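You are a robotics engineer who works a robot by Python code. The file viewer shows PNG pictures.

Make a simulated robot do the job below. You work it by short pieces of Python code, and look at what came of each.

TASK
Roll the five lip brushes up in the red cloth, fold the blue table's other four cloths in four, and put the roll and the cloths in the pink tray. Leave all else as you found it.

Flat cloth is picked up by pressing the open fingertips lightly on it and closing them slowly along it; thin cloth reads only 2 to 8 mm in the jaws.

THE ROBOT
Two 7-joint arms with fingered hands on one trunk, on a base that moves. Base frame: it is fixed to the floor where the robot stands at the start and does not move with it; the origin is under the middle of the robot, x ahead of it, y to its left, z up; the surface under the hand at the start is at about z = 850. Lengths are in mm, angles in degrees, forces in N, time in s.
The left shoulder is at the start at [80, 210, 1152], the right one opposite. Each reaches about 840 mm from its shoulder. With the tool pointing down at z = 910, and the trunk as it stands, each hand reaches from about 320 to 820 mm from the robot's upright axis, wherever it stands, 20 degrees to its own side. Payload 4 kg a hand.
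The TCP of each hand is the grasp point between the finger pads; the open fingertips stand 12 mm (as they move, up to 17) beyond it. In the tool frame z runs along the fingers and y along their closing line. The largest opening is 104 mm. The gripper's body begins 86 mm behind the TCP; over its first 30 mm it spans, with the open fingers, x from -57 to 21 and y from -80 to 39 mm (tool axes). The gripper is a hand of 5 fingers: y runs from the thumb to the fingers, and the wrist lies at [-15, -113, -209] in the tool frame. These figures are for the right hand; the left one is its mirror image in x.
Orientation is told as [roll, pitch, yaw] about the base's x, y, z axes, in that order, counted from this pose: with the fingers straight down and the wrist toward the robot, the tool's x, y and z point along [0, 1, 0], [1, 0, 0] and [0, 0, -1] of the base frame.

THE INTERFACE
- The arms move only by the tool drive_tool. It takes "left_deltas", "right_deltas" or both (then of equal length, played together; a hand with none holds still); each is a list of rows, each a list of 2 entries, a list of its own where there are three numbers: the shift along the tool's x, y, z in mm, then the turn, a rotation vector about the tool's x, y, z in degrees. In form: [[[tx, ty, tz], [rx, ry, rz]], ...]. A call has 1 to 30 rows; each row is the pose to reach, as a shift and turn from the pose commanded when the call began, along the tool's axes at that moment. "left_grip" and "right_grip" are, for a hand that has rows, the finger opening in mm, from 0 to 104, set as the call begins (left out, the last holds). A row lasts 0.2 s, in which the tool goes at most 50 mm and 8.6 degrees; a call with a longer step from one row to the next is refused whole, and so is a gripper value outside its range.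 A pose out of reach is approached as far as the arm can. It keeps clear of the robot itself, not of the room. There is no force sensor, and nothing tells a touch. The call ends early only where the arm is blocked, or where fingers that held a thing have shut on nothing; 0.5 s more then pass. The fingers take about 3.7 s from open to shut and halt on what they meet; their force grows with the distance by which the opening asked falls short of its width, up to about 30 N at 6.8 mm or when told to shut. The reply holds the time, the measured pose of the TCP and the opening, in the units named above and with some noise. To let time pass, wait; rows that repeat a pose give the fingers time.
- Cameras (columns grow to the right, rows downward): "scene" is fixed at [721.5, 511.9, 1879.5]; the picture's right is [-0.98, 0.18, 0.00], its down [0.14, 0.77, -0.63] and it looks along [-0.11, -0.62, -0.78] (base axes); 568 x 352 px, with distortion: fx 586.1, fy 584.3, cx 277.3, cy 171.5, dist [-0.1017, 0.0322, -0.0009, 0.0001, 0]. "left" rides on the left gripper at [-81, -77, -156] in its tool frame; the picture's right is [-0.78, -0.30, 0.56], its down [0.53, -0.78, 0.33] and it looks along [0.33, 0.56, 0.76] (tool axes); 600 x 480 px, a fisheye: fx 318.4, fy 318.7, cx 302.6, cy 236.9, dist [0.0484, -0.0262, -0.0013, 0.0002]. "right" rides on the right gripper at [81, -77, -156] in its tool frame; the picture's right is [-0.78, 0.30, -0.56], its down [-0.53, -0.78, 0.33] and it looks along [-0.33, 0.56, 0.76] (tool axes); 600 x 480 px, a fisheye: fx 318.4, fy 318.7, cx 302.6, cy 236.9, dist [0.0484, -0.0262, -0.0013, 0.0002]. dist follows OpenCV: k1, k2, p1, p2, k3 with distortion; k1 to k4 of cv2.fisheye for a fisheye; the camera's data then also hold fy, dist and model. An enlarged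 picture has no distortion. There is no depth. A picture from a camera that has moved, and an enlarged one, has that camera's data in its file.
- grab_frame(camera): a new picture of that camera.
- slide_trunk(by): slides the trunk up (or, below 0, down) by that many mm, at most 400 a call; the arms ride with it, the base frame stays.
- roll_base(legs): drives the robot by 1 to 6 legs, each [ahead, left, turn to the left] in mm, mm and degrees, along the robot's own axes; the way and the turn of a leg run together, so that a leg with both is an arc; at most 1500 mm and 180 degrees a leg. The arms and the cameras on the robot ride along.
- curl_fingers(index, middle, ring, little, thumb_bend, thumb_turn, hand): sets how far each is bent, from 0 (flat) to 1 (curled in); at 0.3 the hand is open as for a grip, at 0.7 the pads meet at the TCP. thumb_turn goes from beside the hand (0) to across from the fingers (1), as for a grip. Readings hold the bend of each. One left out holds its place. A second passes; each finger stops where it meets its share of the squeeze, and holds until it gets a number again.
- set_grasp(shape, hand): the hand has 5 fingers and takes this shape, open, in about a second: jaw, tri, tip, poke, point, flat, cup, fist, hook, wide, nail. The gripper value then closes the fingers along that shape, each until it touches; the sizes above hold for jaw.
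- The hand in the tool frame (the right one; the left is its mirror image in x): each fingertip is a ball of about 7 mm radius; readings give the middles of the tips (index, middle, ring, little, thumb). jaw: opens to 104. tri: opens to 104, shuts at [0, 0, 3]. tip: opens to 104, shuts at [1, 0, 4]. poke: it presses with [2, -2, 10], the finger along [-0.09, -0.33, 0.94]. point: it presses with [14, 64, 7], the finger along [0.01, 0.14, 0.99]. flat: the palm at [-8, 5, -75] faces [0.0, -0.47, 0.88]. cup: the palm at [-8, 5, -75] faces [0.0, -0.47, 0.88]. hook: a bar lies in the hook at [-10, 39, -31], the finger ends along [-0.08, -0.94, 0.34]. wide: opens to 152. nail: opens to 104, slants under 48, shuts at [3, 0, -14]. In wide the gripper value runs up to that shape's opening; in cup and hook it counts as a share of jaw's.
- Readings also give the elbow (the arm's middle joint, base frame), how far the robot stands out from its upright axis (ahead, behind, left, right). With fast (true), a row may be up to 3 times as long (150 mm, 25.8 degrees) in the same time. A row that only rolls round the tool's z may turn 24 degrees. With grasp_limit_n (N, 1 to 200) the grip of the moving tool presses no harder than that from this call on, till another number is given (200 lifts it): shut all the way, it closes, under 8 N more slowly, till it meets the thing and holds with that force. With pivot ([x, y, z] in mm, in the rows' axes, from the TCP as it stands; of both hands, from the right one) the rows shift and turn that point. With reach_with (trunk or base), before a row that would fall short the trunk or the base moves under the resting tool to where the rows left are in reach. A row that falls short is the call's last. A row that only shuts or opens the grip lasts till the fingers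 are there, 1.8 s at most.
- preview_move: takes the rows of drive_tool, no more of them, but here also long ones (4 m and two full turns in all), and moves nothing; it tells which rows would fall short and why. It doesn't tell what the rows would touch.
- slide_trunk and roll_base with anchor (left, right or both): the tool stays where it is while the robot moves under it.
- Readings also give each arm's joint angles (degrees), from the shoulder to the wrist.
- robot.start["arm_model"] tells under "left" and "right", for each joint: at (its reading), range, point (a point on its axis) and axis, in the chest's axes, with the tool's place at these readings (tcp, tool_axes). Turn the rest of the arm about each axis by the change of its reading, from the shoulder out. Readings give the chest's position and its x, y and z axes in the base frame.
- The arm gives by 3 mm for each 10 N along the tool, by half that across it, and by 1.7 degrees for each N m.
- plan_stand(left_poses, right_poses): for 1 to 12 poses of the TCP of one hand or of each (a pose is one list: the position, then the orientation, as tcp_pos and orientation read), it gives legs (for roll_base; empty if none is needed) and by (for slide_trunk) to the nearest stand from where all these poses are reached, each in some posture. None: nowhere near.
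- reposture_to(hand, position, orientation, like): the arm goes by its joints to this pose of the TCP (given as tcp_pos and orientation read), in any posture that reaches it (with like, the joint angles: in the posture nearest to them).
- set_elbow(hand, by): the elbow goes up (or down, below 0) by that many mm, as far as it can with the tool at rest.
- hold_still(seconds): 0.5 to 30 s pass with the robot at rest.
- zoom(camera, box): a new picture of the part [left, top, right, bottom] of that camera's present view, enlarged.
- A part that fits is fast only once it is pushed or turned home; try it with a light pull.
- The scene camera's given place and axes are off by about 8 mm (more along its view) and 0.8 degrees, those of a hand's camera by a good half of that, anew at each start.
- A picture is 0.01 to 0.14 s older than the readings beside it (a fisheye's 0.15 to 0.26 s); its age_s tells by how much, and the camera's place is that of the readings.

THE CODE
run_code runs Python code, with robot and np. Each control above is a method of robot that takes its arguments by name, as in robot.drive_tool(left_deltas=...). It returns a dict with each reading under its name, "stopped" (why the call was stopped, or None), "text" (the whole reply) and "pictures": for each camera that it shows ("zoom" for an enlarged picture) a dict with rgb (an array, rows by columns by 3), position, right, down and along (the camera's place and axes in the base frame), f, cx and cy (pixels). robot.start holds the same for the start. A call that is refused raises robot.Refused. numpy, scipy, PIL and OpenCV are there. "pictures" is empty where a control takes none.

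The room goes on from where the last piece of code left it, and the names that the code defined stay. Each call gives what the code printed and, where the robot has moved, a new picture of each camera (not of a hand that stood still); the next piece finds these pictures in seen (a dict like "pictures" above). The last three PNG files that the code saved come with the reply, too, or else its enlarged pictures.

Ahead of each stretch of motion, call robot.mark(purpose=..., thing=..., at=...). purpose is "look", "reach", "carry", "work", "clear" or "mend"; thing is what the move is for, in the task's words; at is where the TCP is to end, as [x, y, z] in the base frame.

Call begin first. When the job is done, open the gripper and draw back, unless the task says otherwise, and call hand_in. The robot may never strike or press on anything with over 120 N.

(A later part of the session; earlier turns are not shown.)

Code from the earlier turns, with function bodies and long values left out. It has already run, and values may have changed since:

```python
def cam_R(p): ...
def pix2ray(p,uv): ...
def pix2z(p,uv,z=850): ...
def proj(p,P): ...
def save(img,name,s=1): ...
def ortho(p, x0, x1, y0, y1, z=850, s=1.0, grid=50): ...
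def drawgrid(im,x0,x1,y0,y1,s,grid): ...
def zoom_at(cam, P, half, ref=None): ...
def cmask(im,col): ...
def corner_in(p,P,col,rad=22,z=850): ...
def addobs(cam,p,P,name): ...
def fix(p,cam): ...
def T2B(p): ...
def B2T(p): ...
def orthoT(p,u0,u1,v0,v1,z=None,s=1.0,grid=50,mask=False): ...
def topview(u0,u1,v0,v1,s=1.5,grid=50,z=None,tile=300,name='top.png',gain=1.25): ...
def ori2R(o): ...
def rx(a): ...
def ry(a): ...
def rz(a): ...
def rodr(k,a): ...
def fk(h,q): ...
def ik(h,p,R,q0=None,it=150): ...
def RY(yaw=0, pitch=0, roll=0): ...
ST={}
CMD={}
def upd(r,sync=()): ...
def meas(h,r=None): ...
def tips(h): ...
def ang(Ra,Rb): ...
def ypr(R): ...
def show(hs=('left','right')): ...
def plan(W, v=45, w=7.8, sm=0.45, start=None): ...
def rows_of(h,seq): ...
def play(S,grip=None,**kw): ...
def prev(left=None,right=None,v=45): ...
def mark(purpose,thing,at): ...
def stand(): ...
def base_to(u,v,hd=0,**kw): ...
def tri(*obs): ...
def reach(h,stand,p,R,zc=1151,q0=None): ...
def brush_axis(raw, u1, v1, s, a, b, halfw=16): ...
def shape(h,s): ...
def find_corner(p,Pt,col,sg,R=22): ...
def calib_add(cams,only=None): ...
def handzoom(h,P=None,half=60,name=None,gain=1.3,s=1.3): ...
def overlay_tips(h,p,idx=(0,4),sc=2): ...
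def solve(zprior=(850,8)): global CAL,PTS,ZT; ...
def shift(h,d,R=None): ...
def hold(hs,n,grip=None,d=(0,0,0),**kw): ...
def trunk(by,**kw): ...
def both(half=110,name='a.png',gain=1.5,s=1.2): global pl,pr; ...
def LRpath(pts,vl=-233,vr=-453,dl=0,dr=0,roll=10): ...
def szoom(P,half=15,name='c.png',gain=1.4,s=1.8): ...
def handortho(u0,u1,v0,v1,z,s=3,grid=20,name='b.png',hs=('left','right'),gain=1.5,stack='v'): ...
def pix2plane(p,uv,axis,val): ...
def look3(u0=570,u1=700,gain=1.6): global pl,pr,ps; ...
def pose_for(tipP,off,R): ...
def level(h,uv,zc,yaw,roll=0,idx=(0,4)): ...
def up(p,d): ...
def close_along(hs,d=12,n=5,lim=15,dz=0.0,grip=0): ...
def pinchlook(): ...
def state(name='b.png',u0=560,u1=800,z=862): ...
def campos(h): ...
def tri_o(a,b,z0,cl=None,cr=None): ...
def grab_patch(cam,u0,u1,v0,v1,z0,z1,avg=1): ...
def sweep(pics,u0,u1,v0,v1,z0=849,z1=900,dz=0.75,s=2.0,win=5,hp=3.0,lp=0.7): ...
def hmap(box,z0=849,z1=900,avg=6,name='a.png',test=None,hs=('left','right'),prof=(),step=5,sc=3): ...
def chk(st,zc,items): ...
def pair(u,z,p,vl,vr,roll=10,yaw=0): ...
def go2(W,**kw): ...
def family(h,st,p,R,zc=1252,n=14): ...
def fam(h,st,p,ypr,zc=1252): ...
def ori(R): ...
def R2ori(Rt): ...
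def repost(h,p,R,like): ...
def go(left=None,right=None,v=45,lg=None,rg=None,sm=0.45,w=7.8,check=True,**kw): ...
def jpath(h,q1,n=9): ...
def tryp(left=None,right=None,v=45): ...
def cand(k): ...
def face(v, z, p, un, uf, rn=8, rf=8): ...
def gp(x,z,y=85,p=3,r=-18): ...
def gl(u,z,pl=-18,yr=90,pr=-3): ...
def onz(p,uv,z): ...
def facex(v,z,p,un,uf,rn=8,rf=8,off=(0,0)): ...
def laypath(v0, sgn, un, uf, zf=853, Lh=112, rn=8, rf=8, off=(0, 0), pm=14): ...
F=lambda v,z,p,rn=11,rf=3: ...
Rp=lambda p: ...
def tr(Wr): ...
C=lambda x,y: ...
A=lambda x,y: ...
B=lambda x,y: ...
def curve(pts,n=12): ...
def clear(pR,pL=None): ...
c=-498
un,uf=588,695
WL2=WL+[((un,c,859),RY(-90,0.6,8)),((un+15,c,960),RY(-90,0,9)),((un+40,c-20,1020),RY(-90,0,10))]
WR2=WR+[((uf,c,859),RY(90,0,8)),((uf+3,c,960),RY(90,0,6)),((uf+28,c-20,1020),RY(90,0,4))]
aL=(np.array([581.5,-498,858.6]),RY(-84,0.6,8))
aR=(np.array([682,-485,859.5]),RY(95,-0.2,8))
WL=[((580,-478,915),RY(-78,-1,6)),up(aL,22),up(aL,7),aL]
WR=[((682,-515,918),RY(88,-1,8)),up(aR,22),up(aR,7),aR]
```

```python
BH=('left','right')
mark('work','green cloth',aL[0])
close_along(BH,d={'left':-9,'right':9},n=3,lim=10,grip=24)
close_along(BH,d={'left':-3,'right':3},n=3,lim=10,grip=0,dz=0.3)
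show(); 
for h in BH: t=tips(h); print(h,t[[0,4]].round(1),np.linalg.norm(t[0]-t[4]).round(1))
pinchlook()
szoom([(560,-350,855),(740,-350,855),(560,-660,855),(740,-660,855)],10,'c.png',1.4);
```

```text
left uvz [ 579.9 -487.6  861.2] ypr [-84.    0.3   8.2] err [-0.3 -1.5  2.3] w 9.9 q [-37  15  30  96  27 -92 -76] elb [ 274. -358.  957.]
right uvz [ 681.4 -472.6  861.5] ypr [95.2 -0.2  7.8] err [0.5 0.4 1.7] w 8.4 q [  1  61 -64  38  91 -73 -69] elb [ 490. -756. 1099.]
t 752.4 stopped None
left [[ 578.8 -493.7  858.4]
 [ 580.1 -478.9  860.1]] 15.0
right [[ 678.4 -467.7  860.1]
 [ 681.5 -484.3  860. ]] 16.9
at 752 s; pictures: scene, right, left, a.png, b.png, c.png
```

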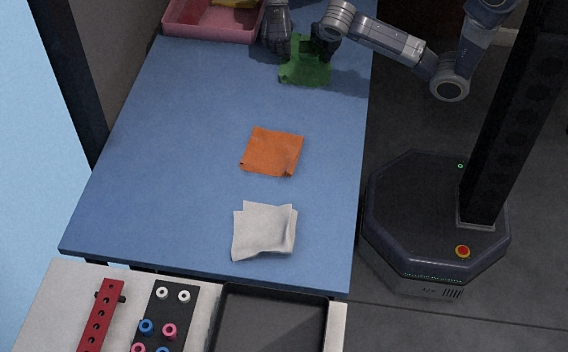

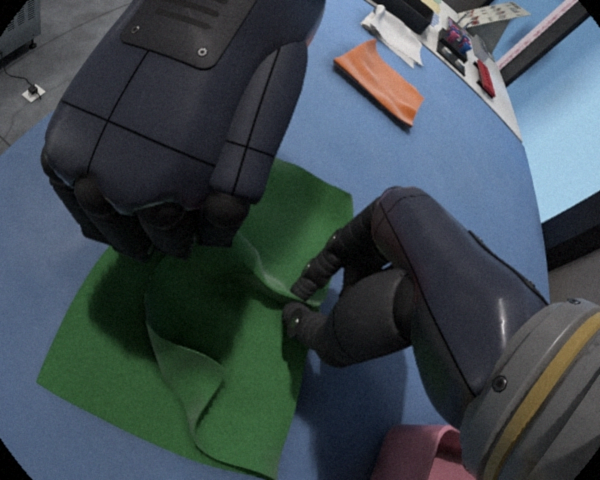

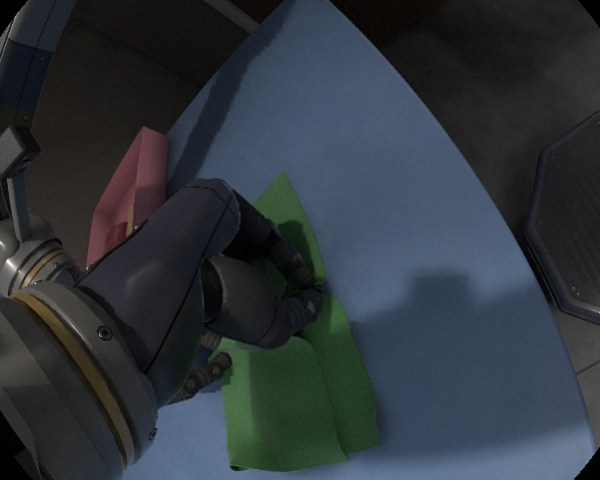

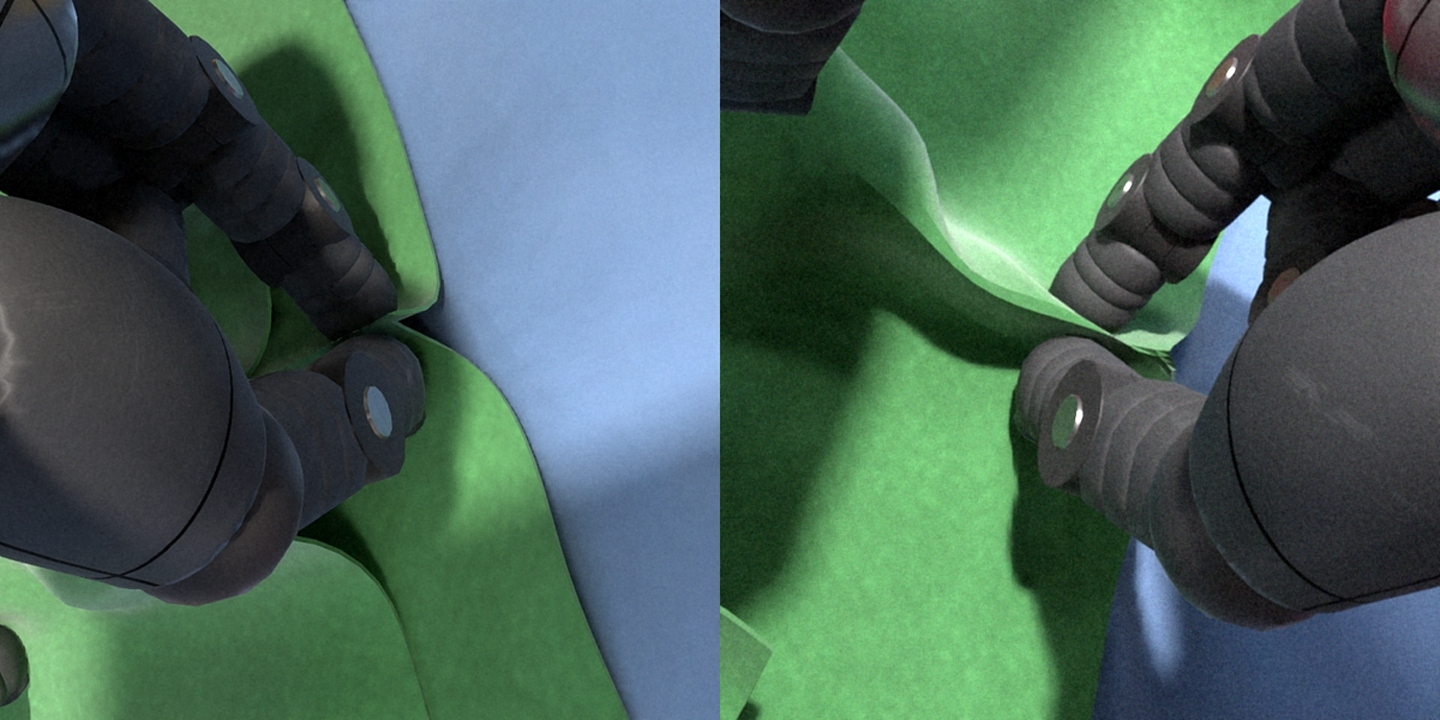

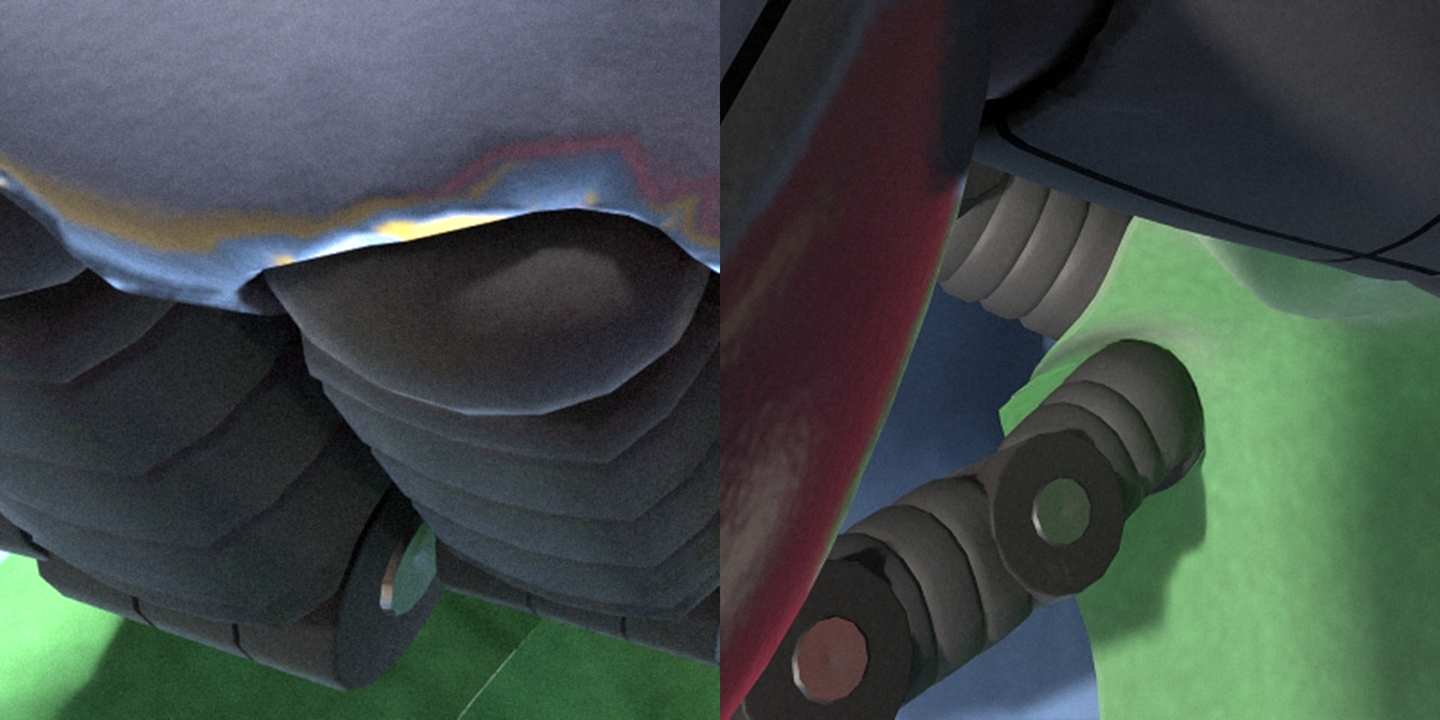

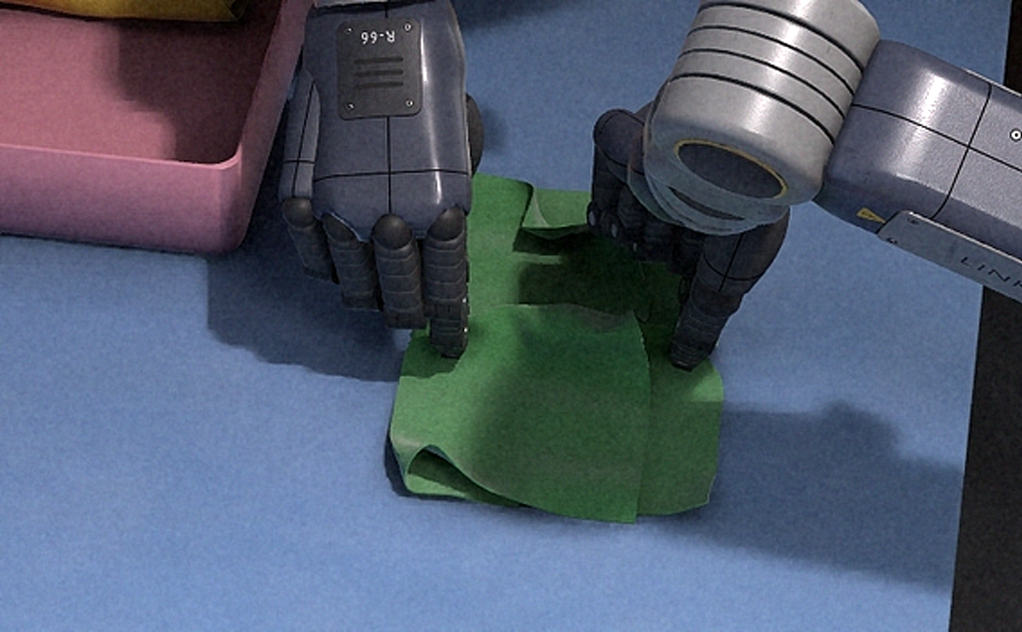

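```python
pL,RL0=CMD['left']; pR,RR0=CMD['right']; print(pL,pR,np.linalg.norm(pL-pR))
WL=[(pL+[1,0,25],RL0),(pL+[4,-3,100],RY(-85,0,9)),((612,-530,1005),RY(-89,0,10)),((640,-575,1040),RY(-90,0,10))]
WR=[(pR+[1,0,25],RR0),(pR+[4,-4,100],RY(94,0,7)),((714,-527,1005),RY(91,0,5)),((742,-575,1040),RY(90,0,4))]
for a,b in zip(WL,WR): print(clear(b,a),np.linalg.norm(np.array(a[0])-np.array(b[0])).round(1))
print(tryp(WL,WR,v=[12,22,30,30]))
off=np.array([172,-39,0])
def rel(W): return [tuple((np.array(p)-off,R) for p,R in w) for w in W]
lay=[(-668,1035,0),(-668,990,0),(-682,981,-8),(-703,973,-14),(-728,958,-16),(-755,933,-16),(-776,908,-14),(-790,889,-14)]
Wt=rel([face(v,z,p,812,914,12,2) for v,z,p in lay])
print(tryp(WL+[w[0] for w in Wt],WR+[w[1] for w in Wt]))
print([k for k in ST if 'stand' in k or 'out' in k], [ST[k] for k in ST if 'stand' in k or 'out' in k])
```

```text
[ 580.24565844 -486.06573726  858.9       ] [ 680.95413109 -473.04566362  859.8       ] 101.55062176145907
{'cam': (107, 'knuck'), 'wrist': (216, 'knuck'), 'w2': (174, 'knuck'), 'body': (128, 'knuck'), 'knuck': (129, 'body')} 101.6
{'cam': (105, 'knuck'), 'wrist': (214, 'knuck'), 'w2': (173, 'knuck'), 'body': (128, 'knuck'), 'knuck': (129, 'body')} 101.4
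{'cam': (103, 'knuck'), 'wrist': (213, 'knuck'), 'w2': (172, 'knuck'), 'body': (127, 'knuck'), 'knuck': (127, 'body')} 102.0
{'cam': (101, 'knuck'), 'wrist': (211, 'knuck'), 'w2': (170, 'knuck'), 'body': (125, 'knuck'), 'knuck': (126, 'body')} 102.0
(12, 'every row is in reach')
(13, 'every row is in reach')
["left joints allow a turn about the tool's z of", "right joints allow a turn about the tool's z of", 'stands out'] [[120.0, -190.0], [110.0, -20.0], [630.0, 270.0, 300.0, 310.0]]
at 752 s; pictures: scene
```

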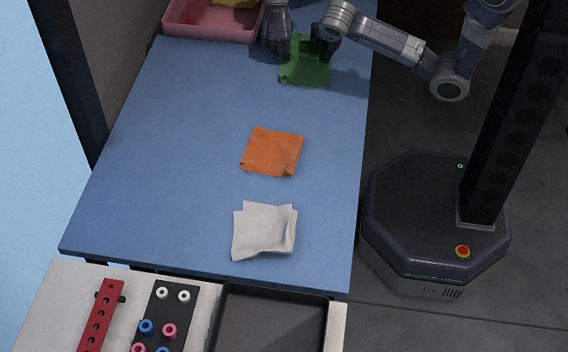

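```python
mark('work','green cloth',(640,-575,1040))
go(WL,WR,v=[12,22,30,30])
show()
for h in BH: t=tips(h); print(h,t[[0,4]].round(1),np.linalg.norm(t[0]-t[4]).round(1))
Pc=[(u,-575,z) for u in (620,770) for z in (900,1060)]
a=handzoom('left',Pc,30); b=handzoom('right',Pc,30)
save(np.clip(np.hstack([a['rgb'],b['rgb']])*1.6,0,255).astype(np.uint8),'a.png',1.2)
szoom(Pc,30,'c.png',1.4);
```

```text
left uvz [ 640.1 -575.6 1039.8] ypr [-90.3   0.   10.2] err [ 0.1 -0.6 -0.2] w 8.7 q [ -36   49   22   86   17 -111  -67] elb [ 400. -445. 1040.]
right uvz [ 742.6 -574.8 1039.1] ypr [89.9  0.2  3.9] err [ 0.6  0.2 -0.9] w 5.5 q [ 14  78 -60  45  94 -88 -61] elb [ 509. -823. 1178.]
t 755.9 stopped None
left [[ 639.4 -581.9 1036.2]
 [ 640.5 -567.2 1037.8]] 14.8
right [[ 740.  -570.8 1036.5]
 [ 740.8 -584.7 1037.9]] 14.0
at 757 s; pictures: scene, right, left, a.png, c.png
```

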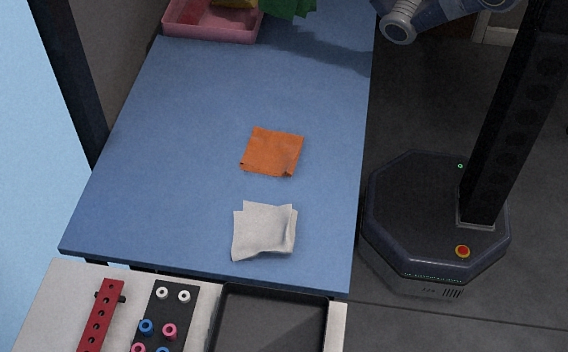

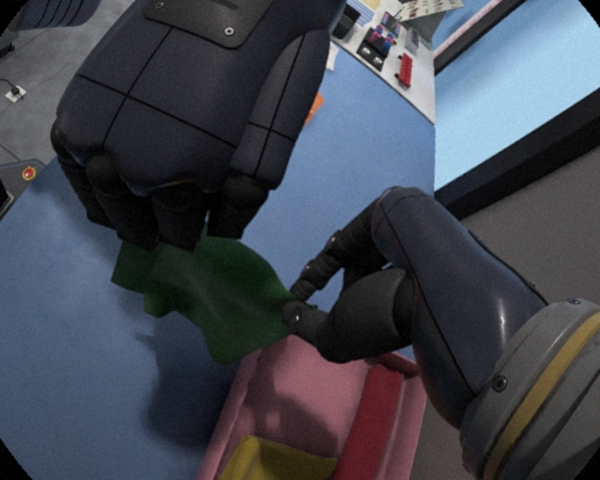

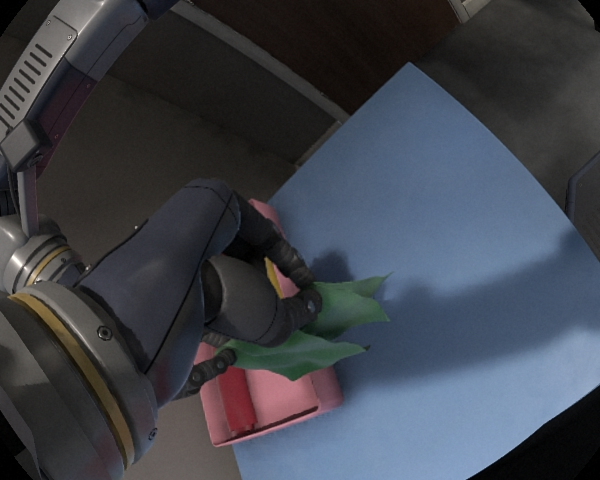

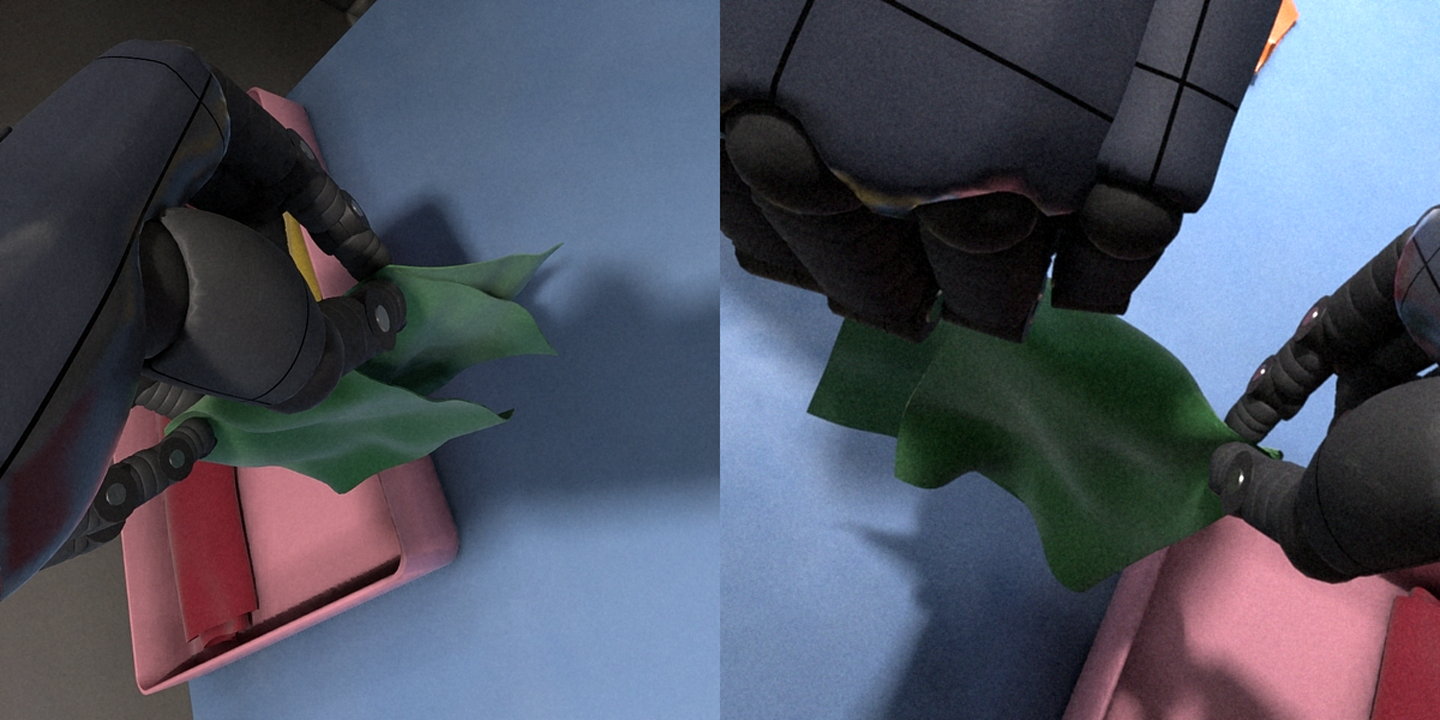

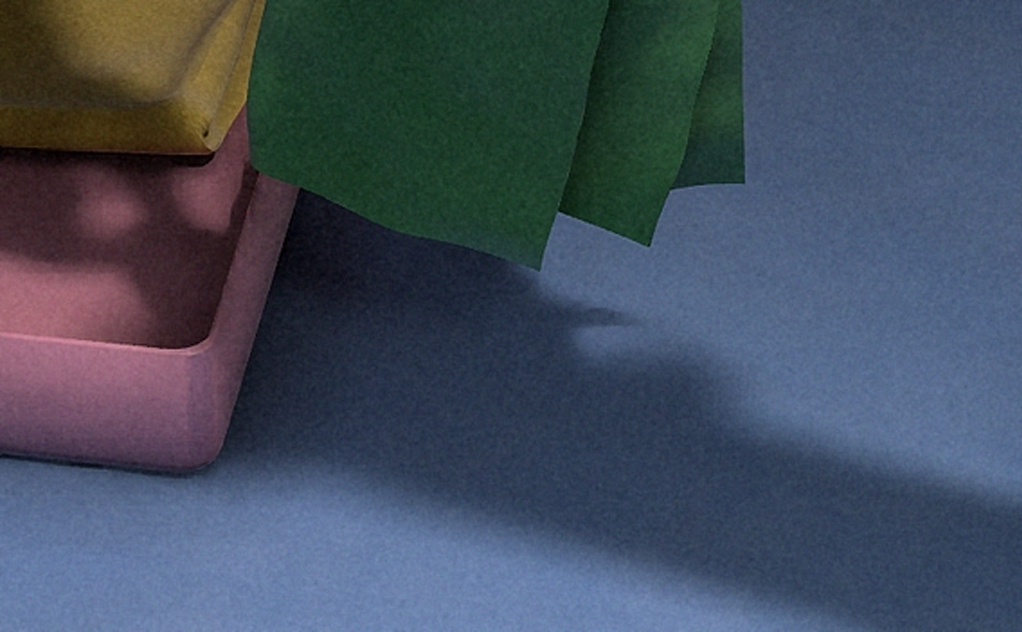

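```python
sc=szoom(Pc,30,None)
A=lambda x,y:(a,(x/1.2,y/1.2)); B=lambda x,y:(b,((x-720)/1.2,y/1.2)); C=lambda x,y:(sc,(x/1.8,y/1.8))
print('inner R near',tri(A(563,243),B(807,412),C(745,183)))
print('inner L near',tri(A(557,354),C(650,246)))
print('outer L near',tri(A(514,409),C(541,269)))
print('L closed',tri(A(340,492),C(252,167)))
for z in (920,930,940): print(z,'outerR',onz(*B(897,478),z),'Rclosed',onz(*B(1085,590),z),onz(*B(1050,565),z),onz(*B(975,471),z))
z2=handzoom('right',[(640,-600,930),(760,-600,930),(640,-590,1000),(760,-590,1000)],15,name='b.png',gain=2.4,s=1.6)
z1=handzoom('left',[(620,-600,930),(760,-540,930),(640,-570,1040)],15,name='a.png',gain=1.7,s=1.6)
```

```text
inner R near (array([ 622.3, -598.8,  923.2]), [1.0, 0.7, 1.3])
inner L near (array([ 646.7, -559.3,  925.7]), [0.7, 0.7])
outer L near (array([ 679.3, -550.6,  919.1]), [0.3, 0.3])
L closed (array([ 769.9, -551.8,  943.3]), [1.6, 1.6])
920 outerR [ 661.7 -606.2  920. ] Rclosed [ 747.  -614.8  920. ] [ 729.4 -611.7  920. ] [ 685.3 -591.7  920. ]
930 outerR [ 662.  -607.8  930. ] Rclosed [ 744.3 -616.1  930. ] [ 727.3 -613.1  930. ] [ 684.7 -593.9  930. ]
940 outerR [ 662.3 -609.5  940. ] Rclosed [ 741.5 -617.5  940. ] [ 725.2 -614.6  940. ] [ 684.1 -596.1  940. ]
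at 757 s; pictures: b.png, a.png
```

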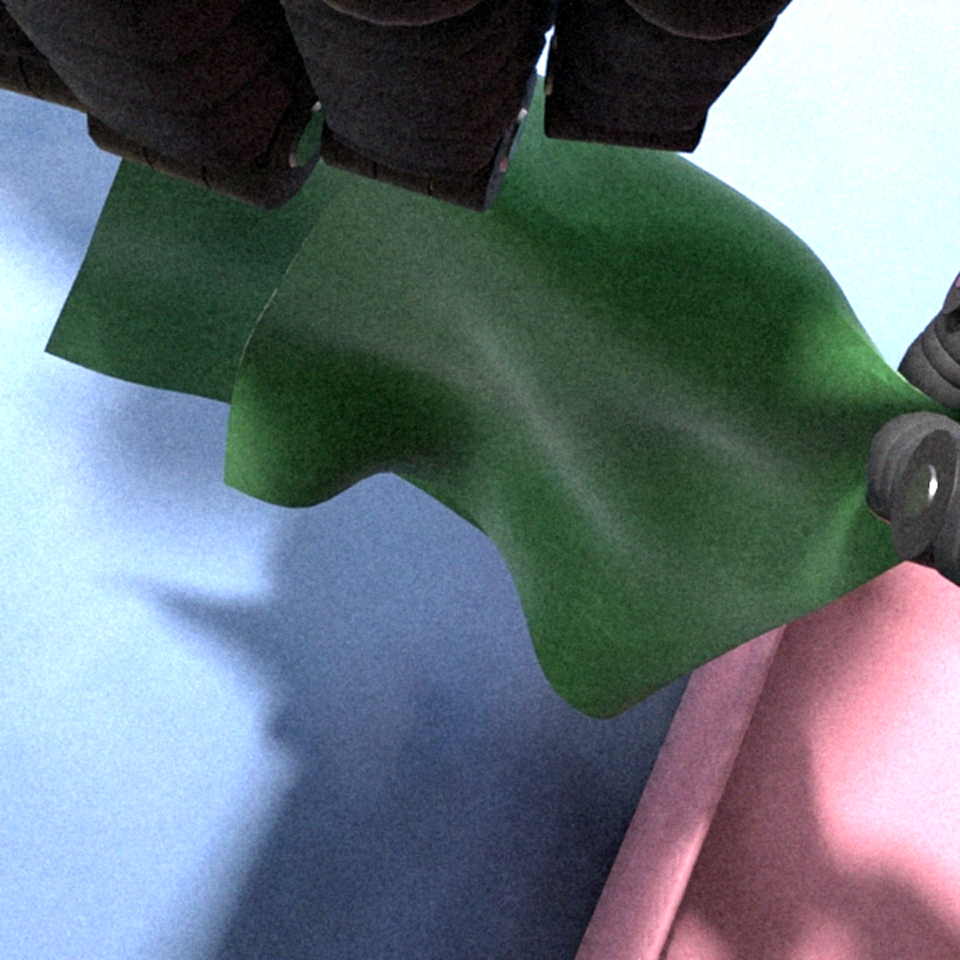

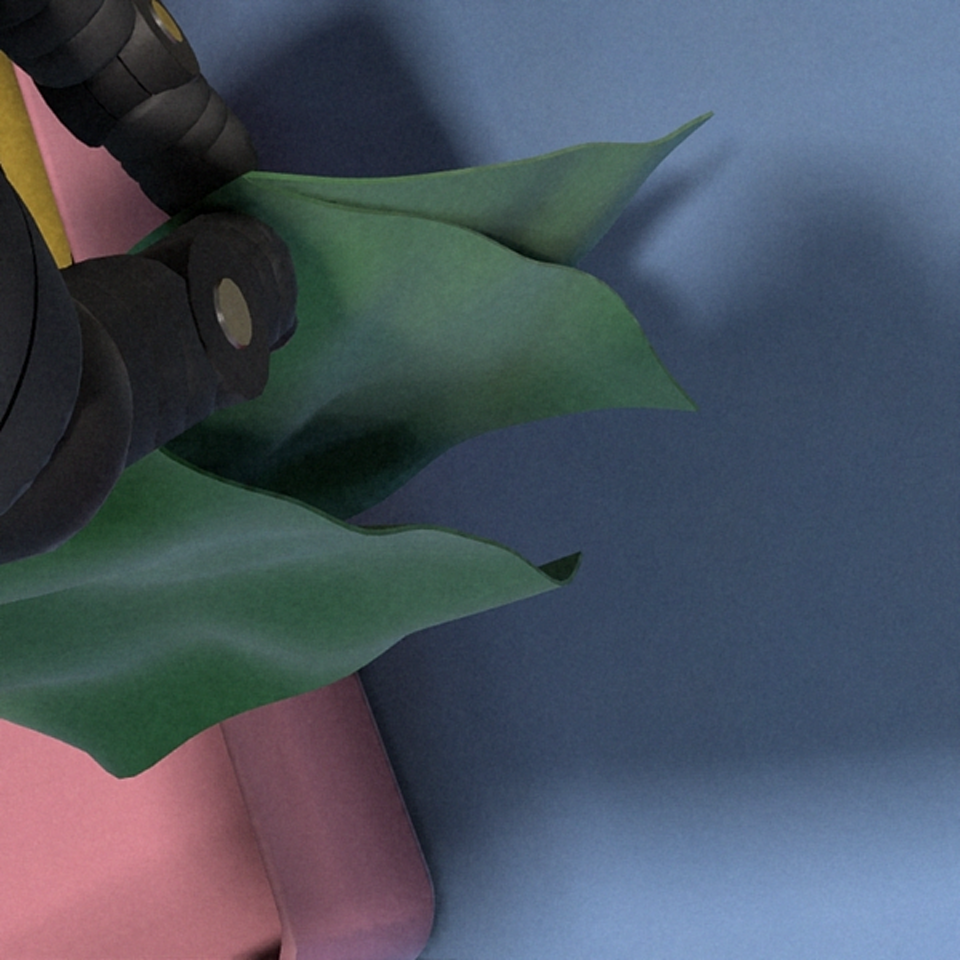

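```python
mark('carry','green cloth',(814,-684,890))
base_to(320,-562)
for h in BH: CMD[h]=meas(h)
show()
for h in BH: t=tips(h); print(h,np.linalg.norm(t[0]-t[4]).round(1))
handortho(760,1000,-880,-620,862,s=2.6,grid=20,name='b.png',gain=1.6)
lay=[(-740,1038,0),(-788,1030,0),(-796,1002,0),(-806,985,0),(-795,977,8),(-774,969,14),(-749,954,16),(-722,930,16),(-702,907,15),(-686,891,15)]
Wt=[face(v,z,p,814,916,11,3) for v,z,p in lay]
print(tryp([w[0] for w in Wt],[w[1] for w in Wt],v=20))
```

```text
stand (np.float64(319.1), np.float64(-565.1), -0.4) None
left uvz [ 807.4 -619.1 1039.8] ypr [-90.5   0.   10.2] err [0. 0. 0.] w 8.7 q [ -36   49   22   87   17 -111  -67] elb [ 568. -487. 1040.]
right uvz [ 909.6 -618.9 1039.6] ypr [89.6  0.2  4. ] err [0. 0. 0.] w 5.5 q [ 14  78 -60  46  94 -88 -61] elb [ 675. -866. 1178.]
t 759.1 stopped None
left 14.8
right 14.0
(20, 'every row is in reach')
at 761 s; pictures: scene, right, left, b.png
```

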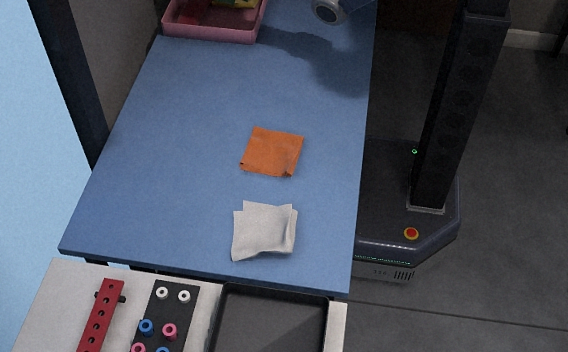

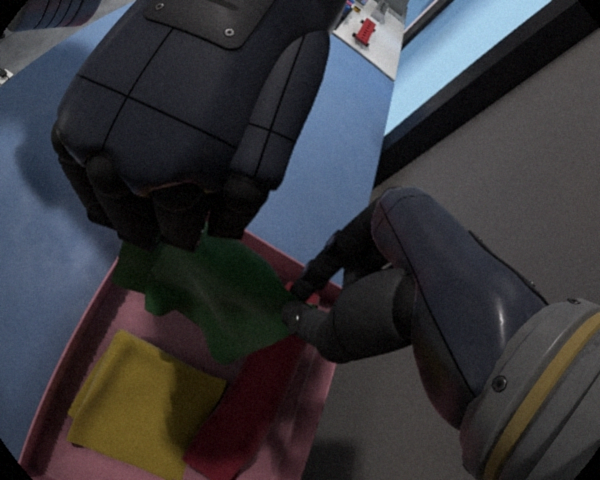

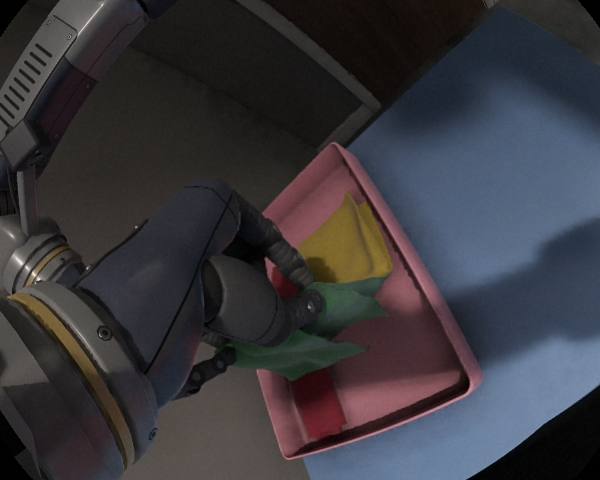

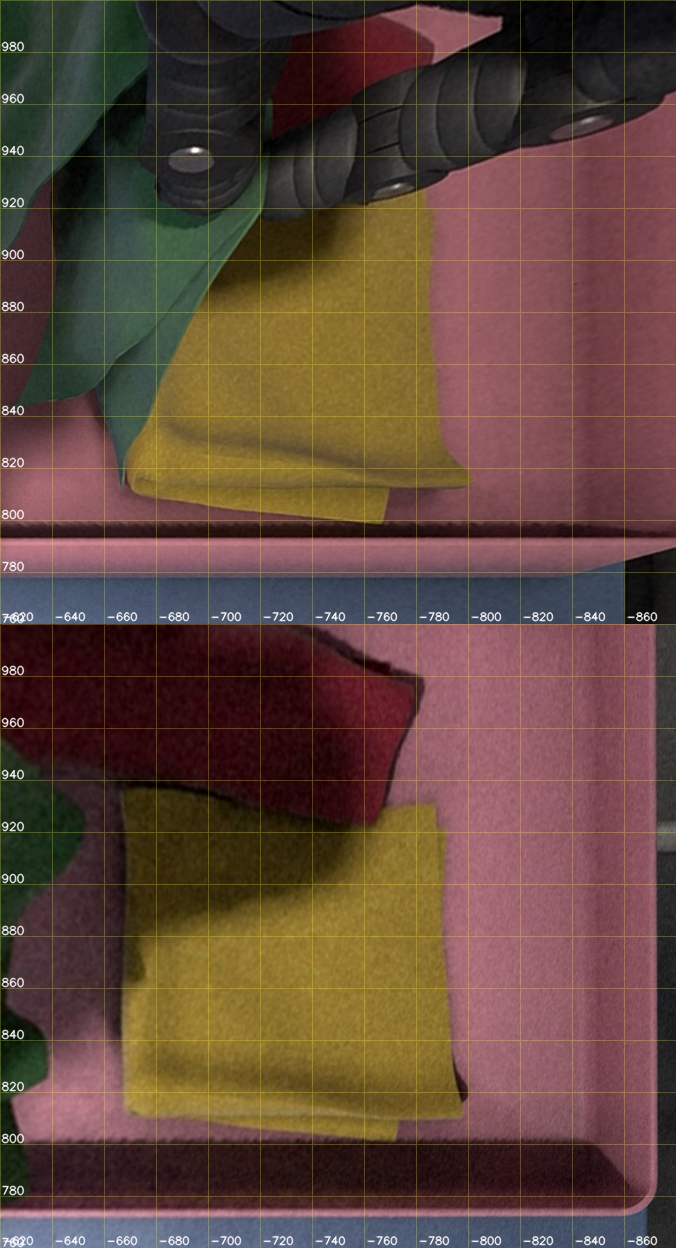

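```python
lay=[(-740,1038,0),(-786,1030,2),(-796,1002,4),(-806,986,6),(-796,978,10),(-776,970,15),(-750,955,18),(-724,931,21),(-703,907,25),(-686,888,29)]
Wt=[face(v,z,p,815,917,11,3) for v,z,p in lay]
print(tryp([w[0] for w in Wt],[w[1] for w in Wt],v=20))
go2(Wt[:7],v=[40,35,25,15,12,15,18])
show()
Pc=[(u,v,865) for u in (790,940) for v in (-850,-720)]
a=handzoom('left',Pc,10); b=handzoom('right',Pc,10)
save(np.clip(np.hstack([a['rgb'],b['rgb']])*1.9,0,255).astype(np.uint8),'a.png',1.2)
handortho(760,1000,-880,-620,862,s=2.6,grid=20,name='b.png',gain=1.7,hs=('right',))
szoom([(u,v,z) for u in (790,940) for v,z in ((-660,860),(-740,880))],20,'c.png',1.5);
```

```text
(20, 'every row is in reach')
left uvz [ 814.8 -749.9  955.1] ypr [-89.8 -17.9  10.7] err [-0.2  0.1  0.1] w 3.0 q [-46  40  27  71  30 -77 -71] elb [ 519. -491. 1012.]
right uvz [ 917.1 -749.7  954.5] ypr [90.1 17.9  3. ] err [ 0.1  0.3 -0.5] w 5.9 q [ 21  75 -68  42  82 -89 -71] elb [ 659. -898. 1165.]
t 763.9 stopped None
at 764 s; pictures: scene, right, left, a.png, b.png, c.png
```

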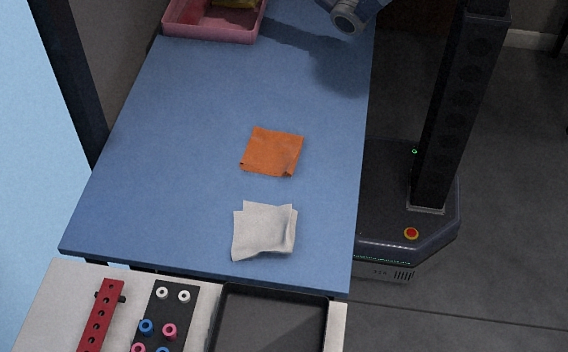

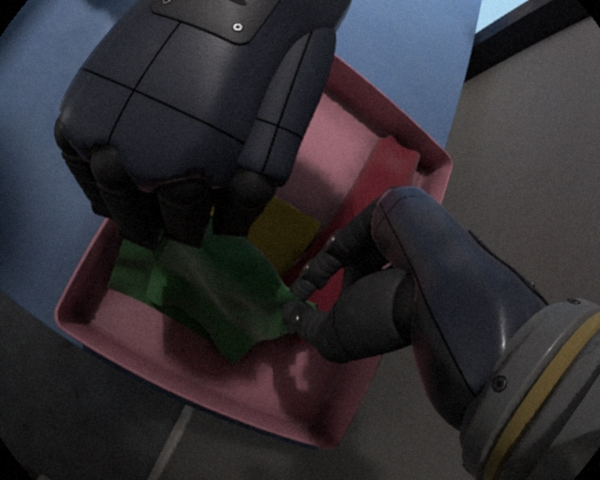

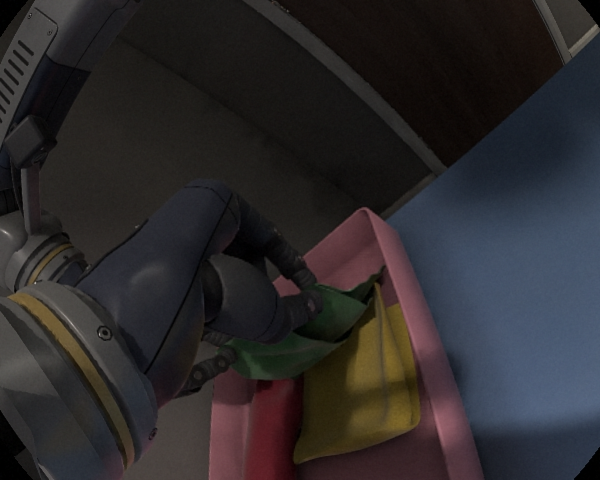

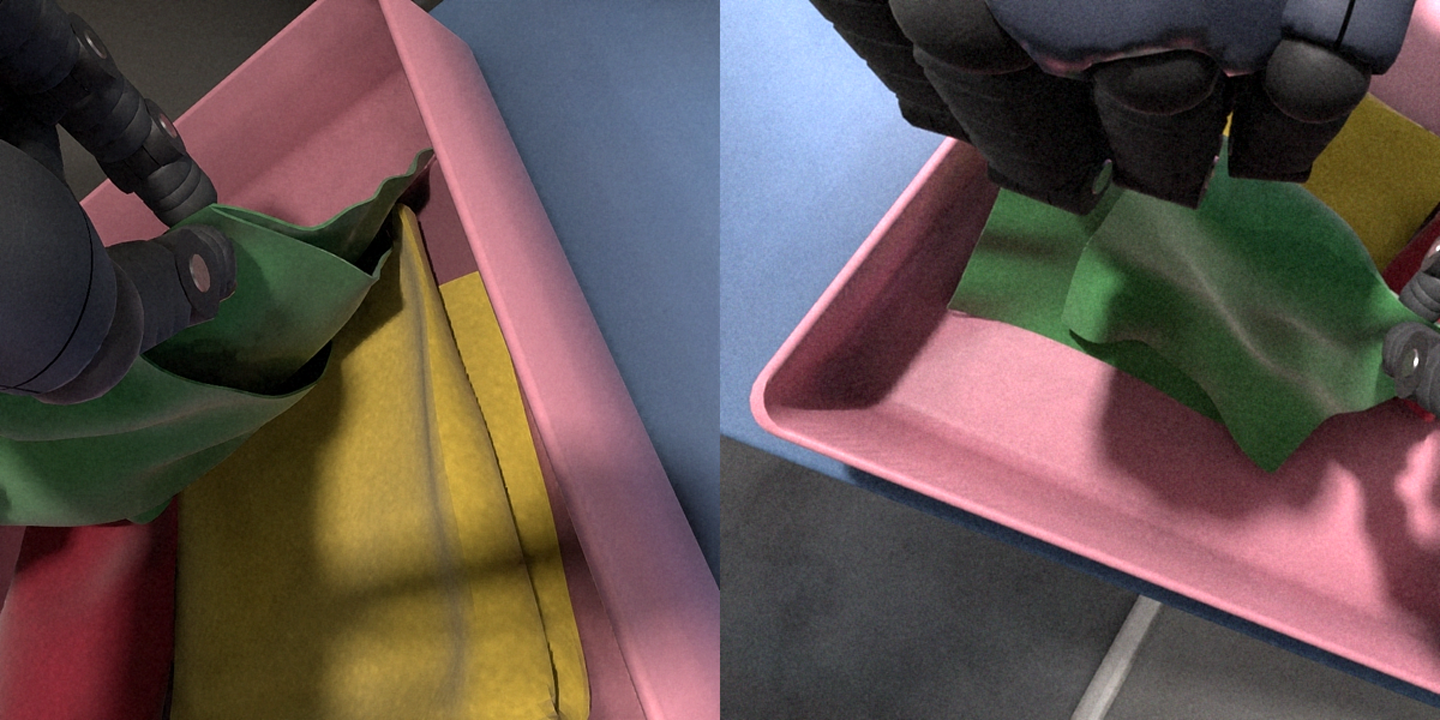

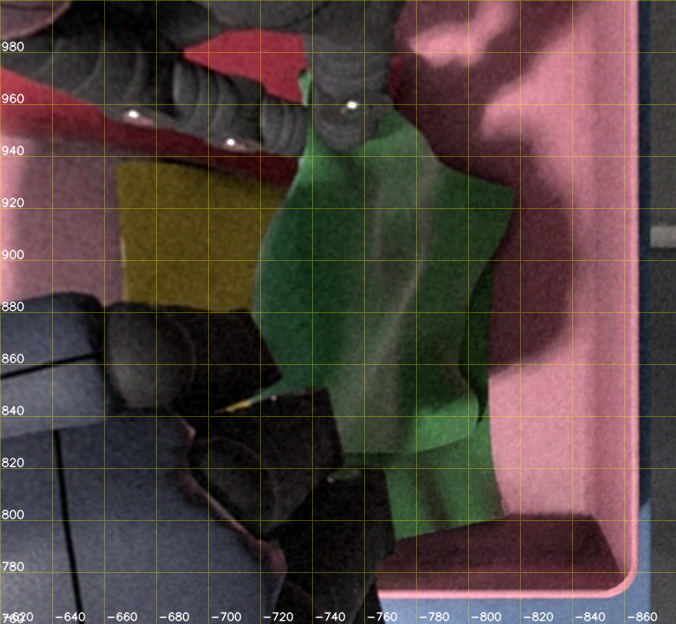

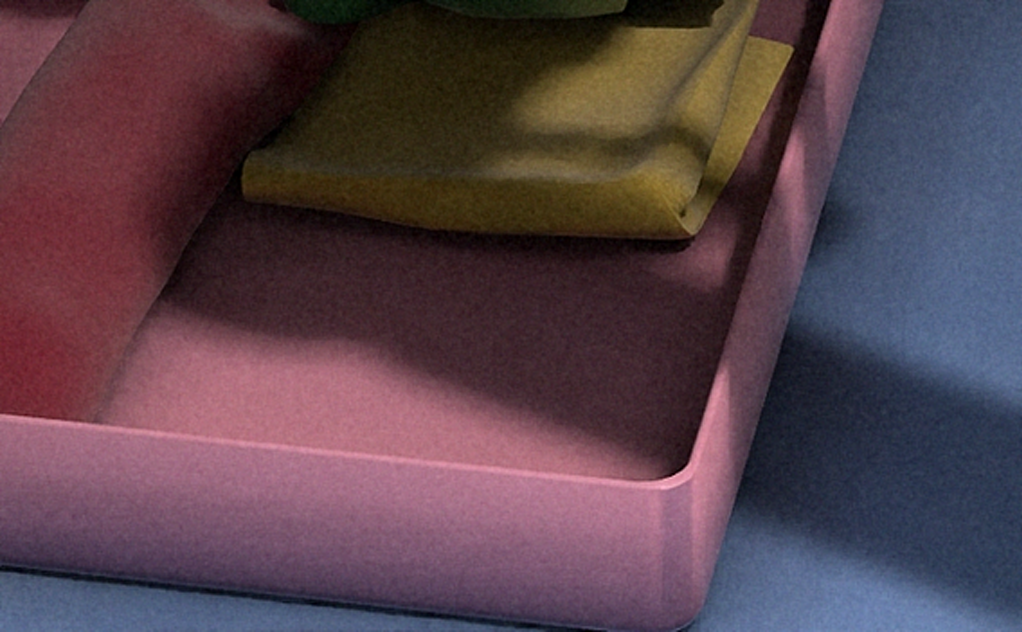

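```python
z1=handzoom('left',[(900,-730,880),(970,-790,880),(920,-750,950)],12,name='a.png',gain=2.2,s=1.5)
s1=szoom([(930,-720,880),(900,-750,880),(960,-750,880)],25,'c.png',1.8,s=1.5)
z2=handzoom('right',[(900,-730,880),(970,-820,880),(920,-750,950)],12,name='b.png',gain=2.2,s=1.5)
for h in BH: t=tips(h); print(h,np.linalg.norm(t[0]-t[4]).round(1))
```

```text
left 14.1
right 14.8
at 764 s; pictures: a.png, c.png, b.png
```

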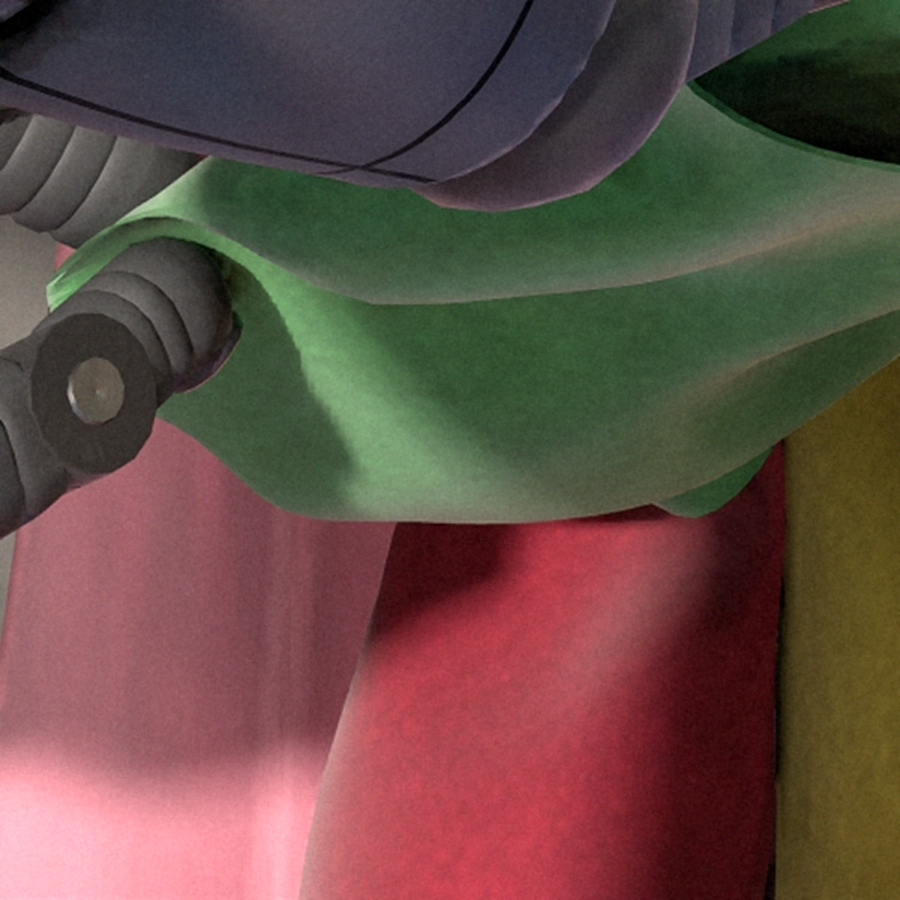

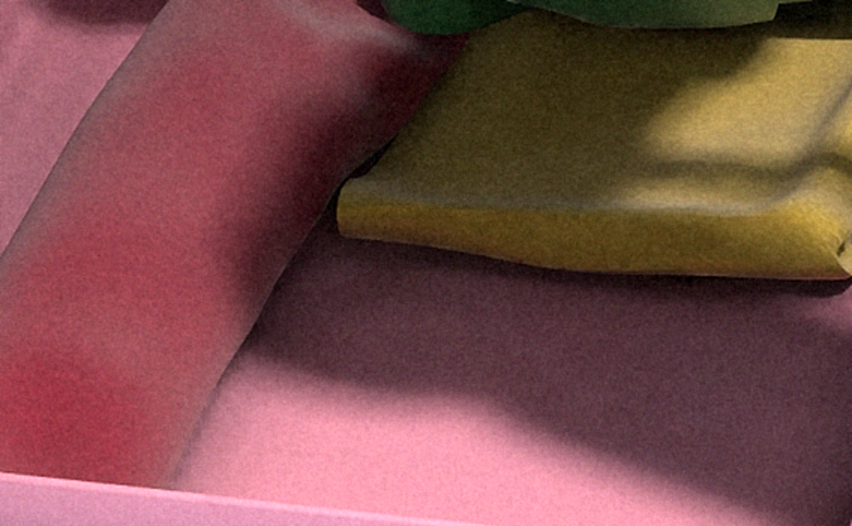

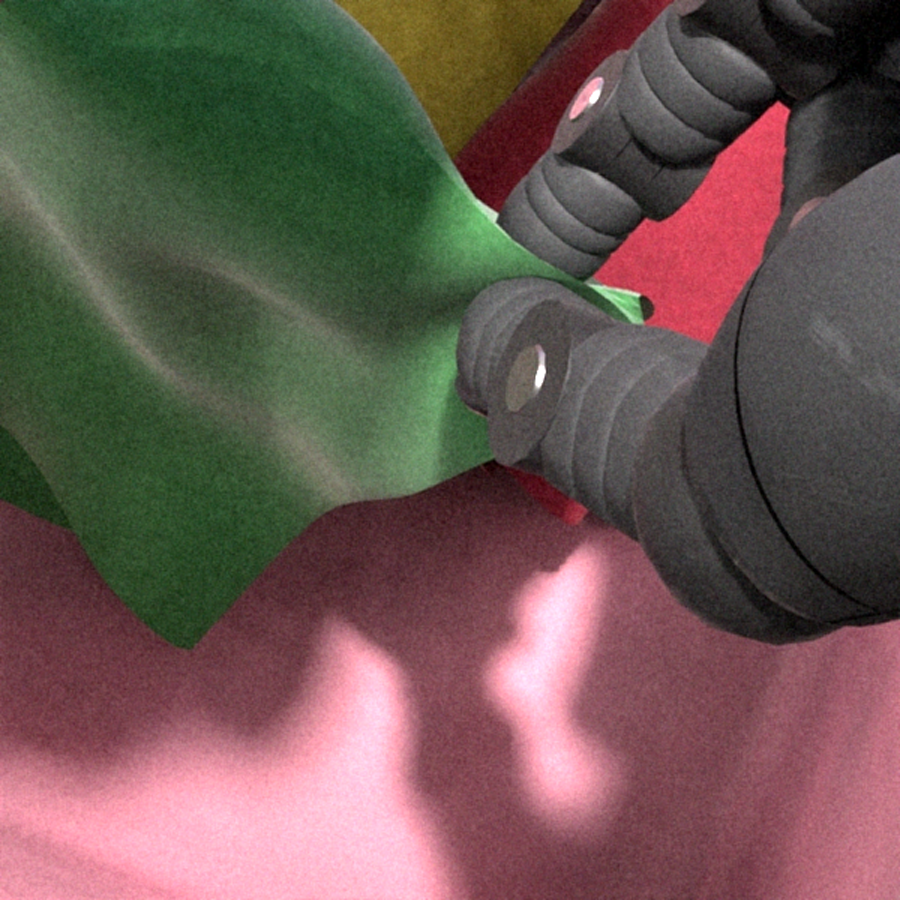

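```python
for rf in (12,10,8,6):
    Wt=[face(-765,980,28,812,911,11,rf)]
    print(rf,tryp([w[0] for w in Wt],[w[1] for w in Wt],v=20))
for rf in (12,10,8):
    Wt=[face(v,z,p,812,911,11,rf) for v,z,p in [(-765,980,28),(-765,965,28),(-748,952,28),(-724,931,28),(-703,907,28),(-686,888,29)]]
    print(rf,tryp([w[0] for w in Wt],[w[1] for w in Wt],v=20))
```

```text
12 (3, 'every row is in reach')
10 (3, 'every row is in reach')
8 (3, 'every row is in reach')
6 (3, 'every row is in reach')
12 (9, 'every row is in reach')
10 (9, 'every row is in reach')
8 (9, 'every row is in reach')
at 764 s; pictures: scene
```

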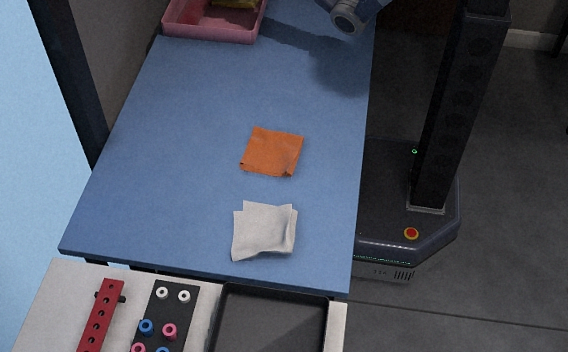

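```python
mark('mend','green cloth',(812,-768,980))
go2([face(-756,972,22,813,913,11,8),face(-770,981,28,812,911,11,12)],v=15)
show()
Pc=[(u,v,865) for u in (790,960) for v in (-850,-720)]
a=handzoom('left',Pc,10); b=handzoom('right',Pc,10)
save(np.clip(np.hstack([a['rgb'],b['rgb']])*1.9,0,255).astype(np.uint8),'a.png',1.2)
z1=handzoom('left',[(890,-730,880),(970,-790,880),(915,-770,975)],12,name='b.png',gain=2.2,s=1.4)
s1=szoom([(930,-720,880),(800,-750,880),(960,-750,880)],25,'c.png',1.8,s=1.5)
```

```text
left uvz [ 812.  -769.6  981.1] ypr [-89.9 -27.9  11. ] err [-0.   0.4  0.1] w 3.0 q [-47  39  30  72  38 -73 -73] elb [ 512. -492. 1009.]
right uvz [ 910.9 -770.6  980.7] ypr [90.  27.9 11.8] err [-0.1 -0.6 -0.3] w 5.9 q [ 14  81 -70  31  80 -98 -68] elb [ 679. -867. 1197.]
t 765.2 stopped None
at 766 s; pictures: scene, right, left, a.png, b.png, c.png
```

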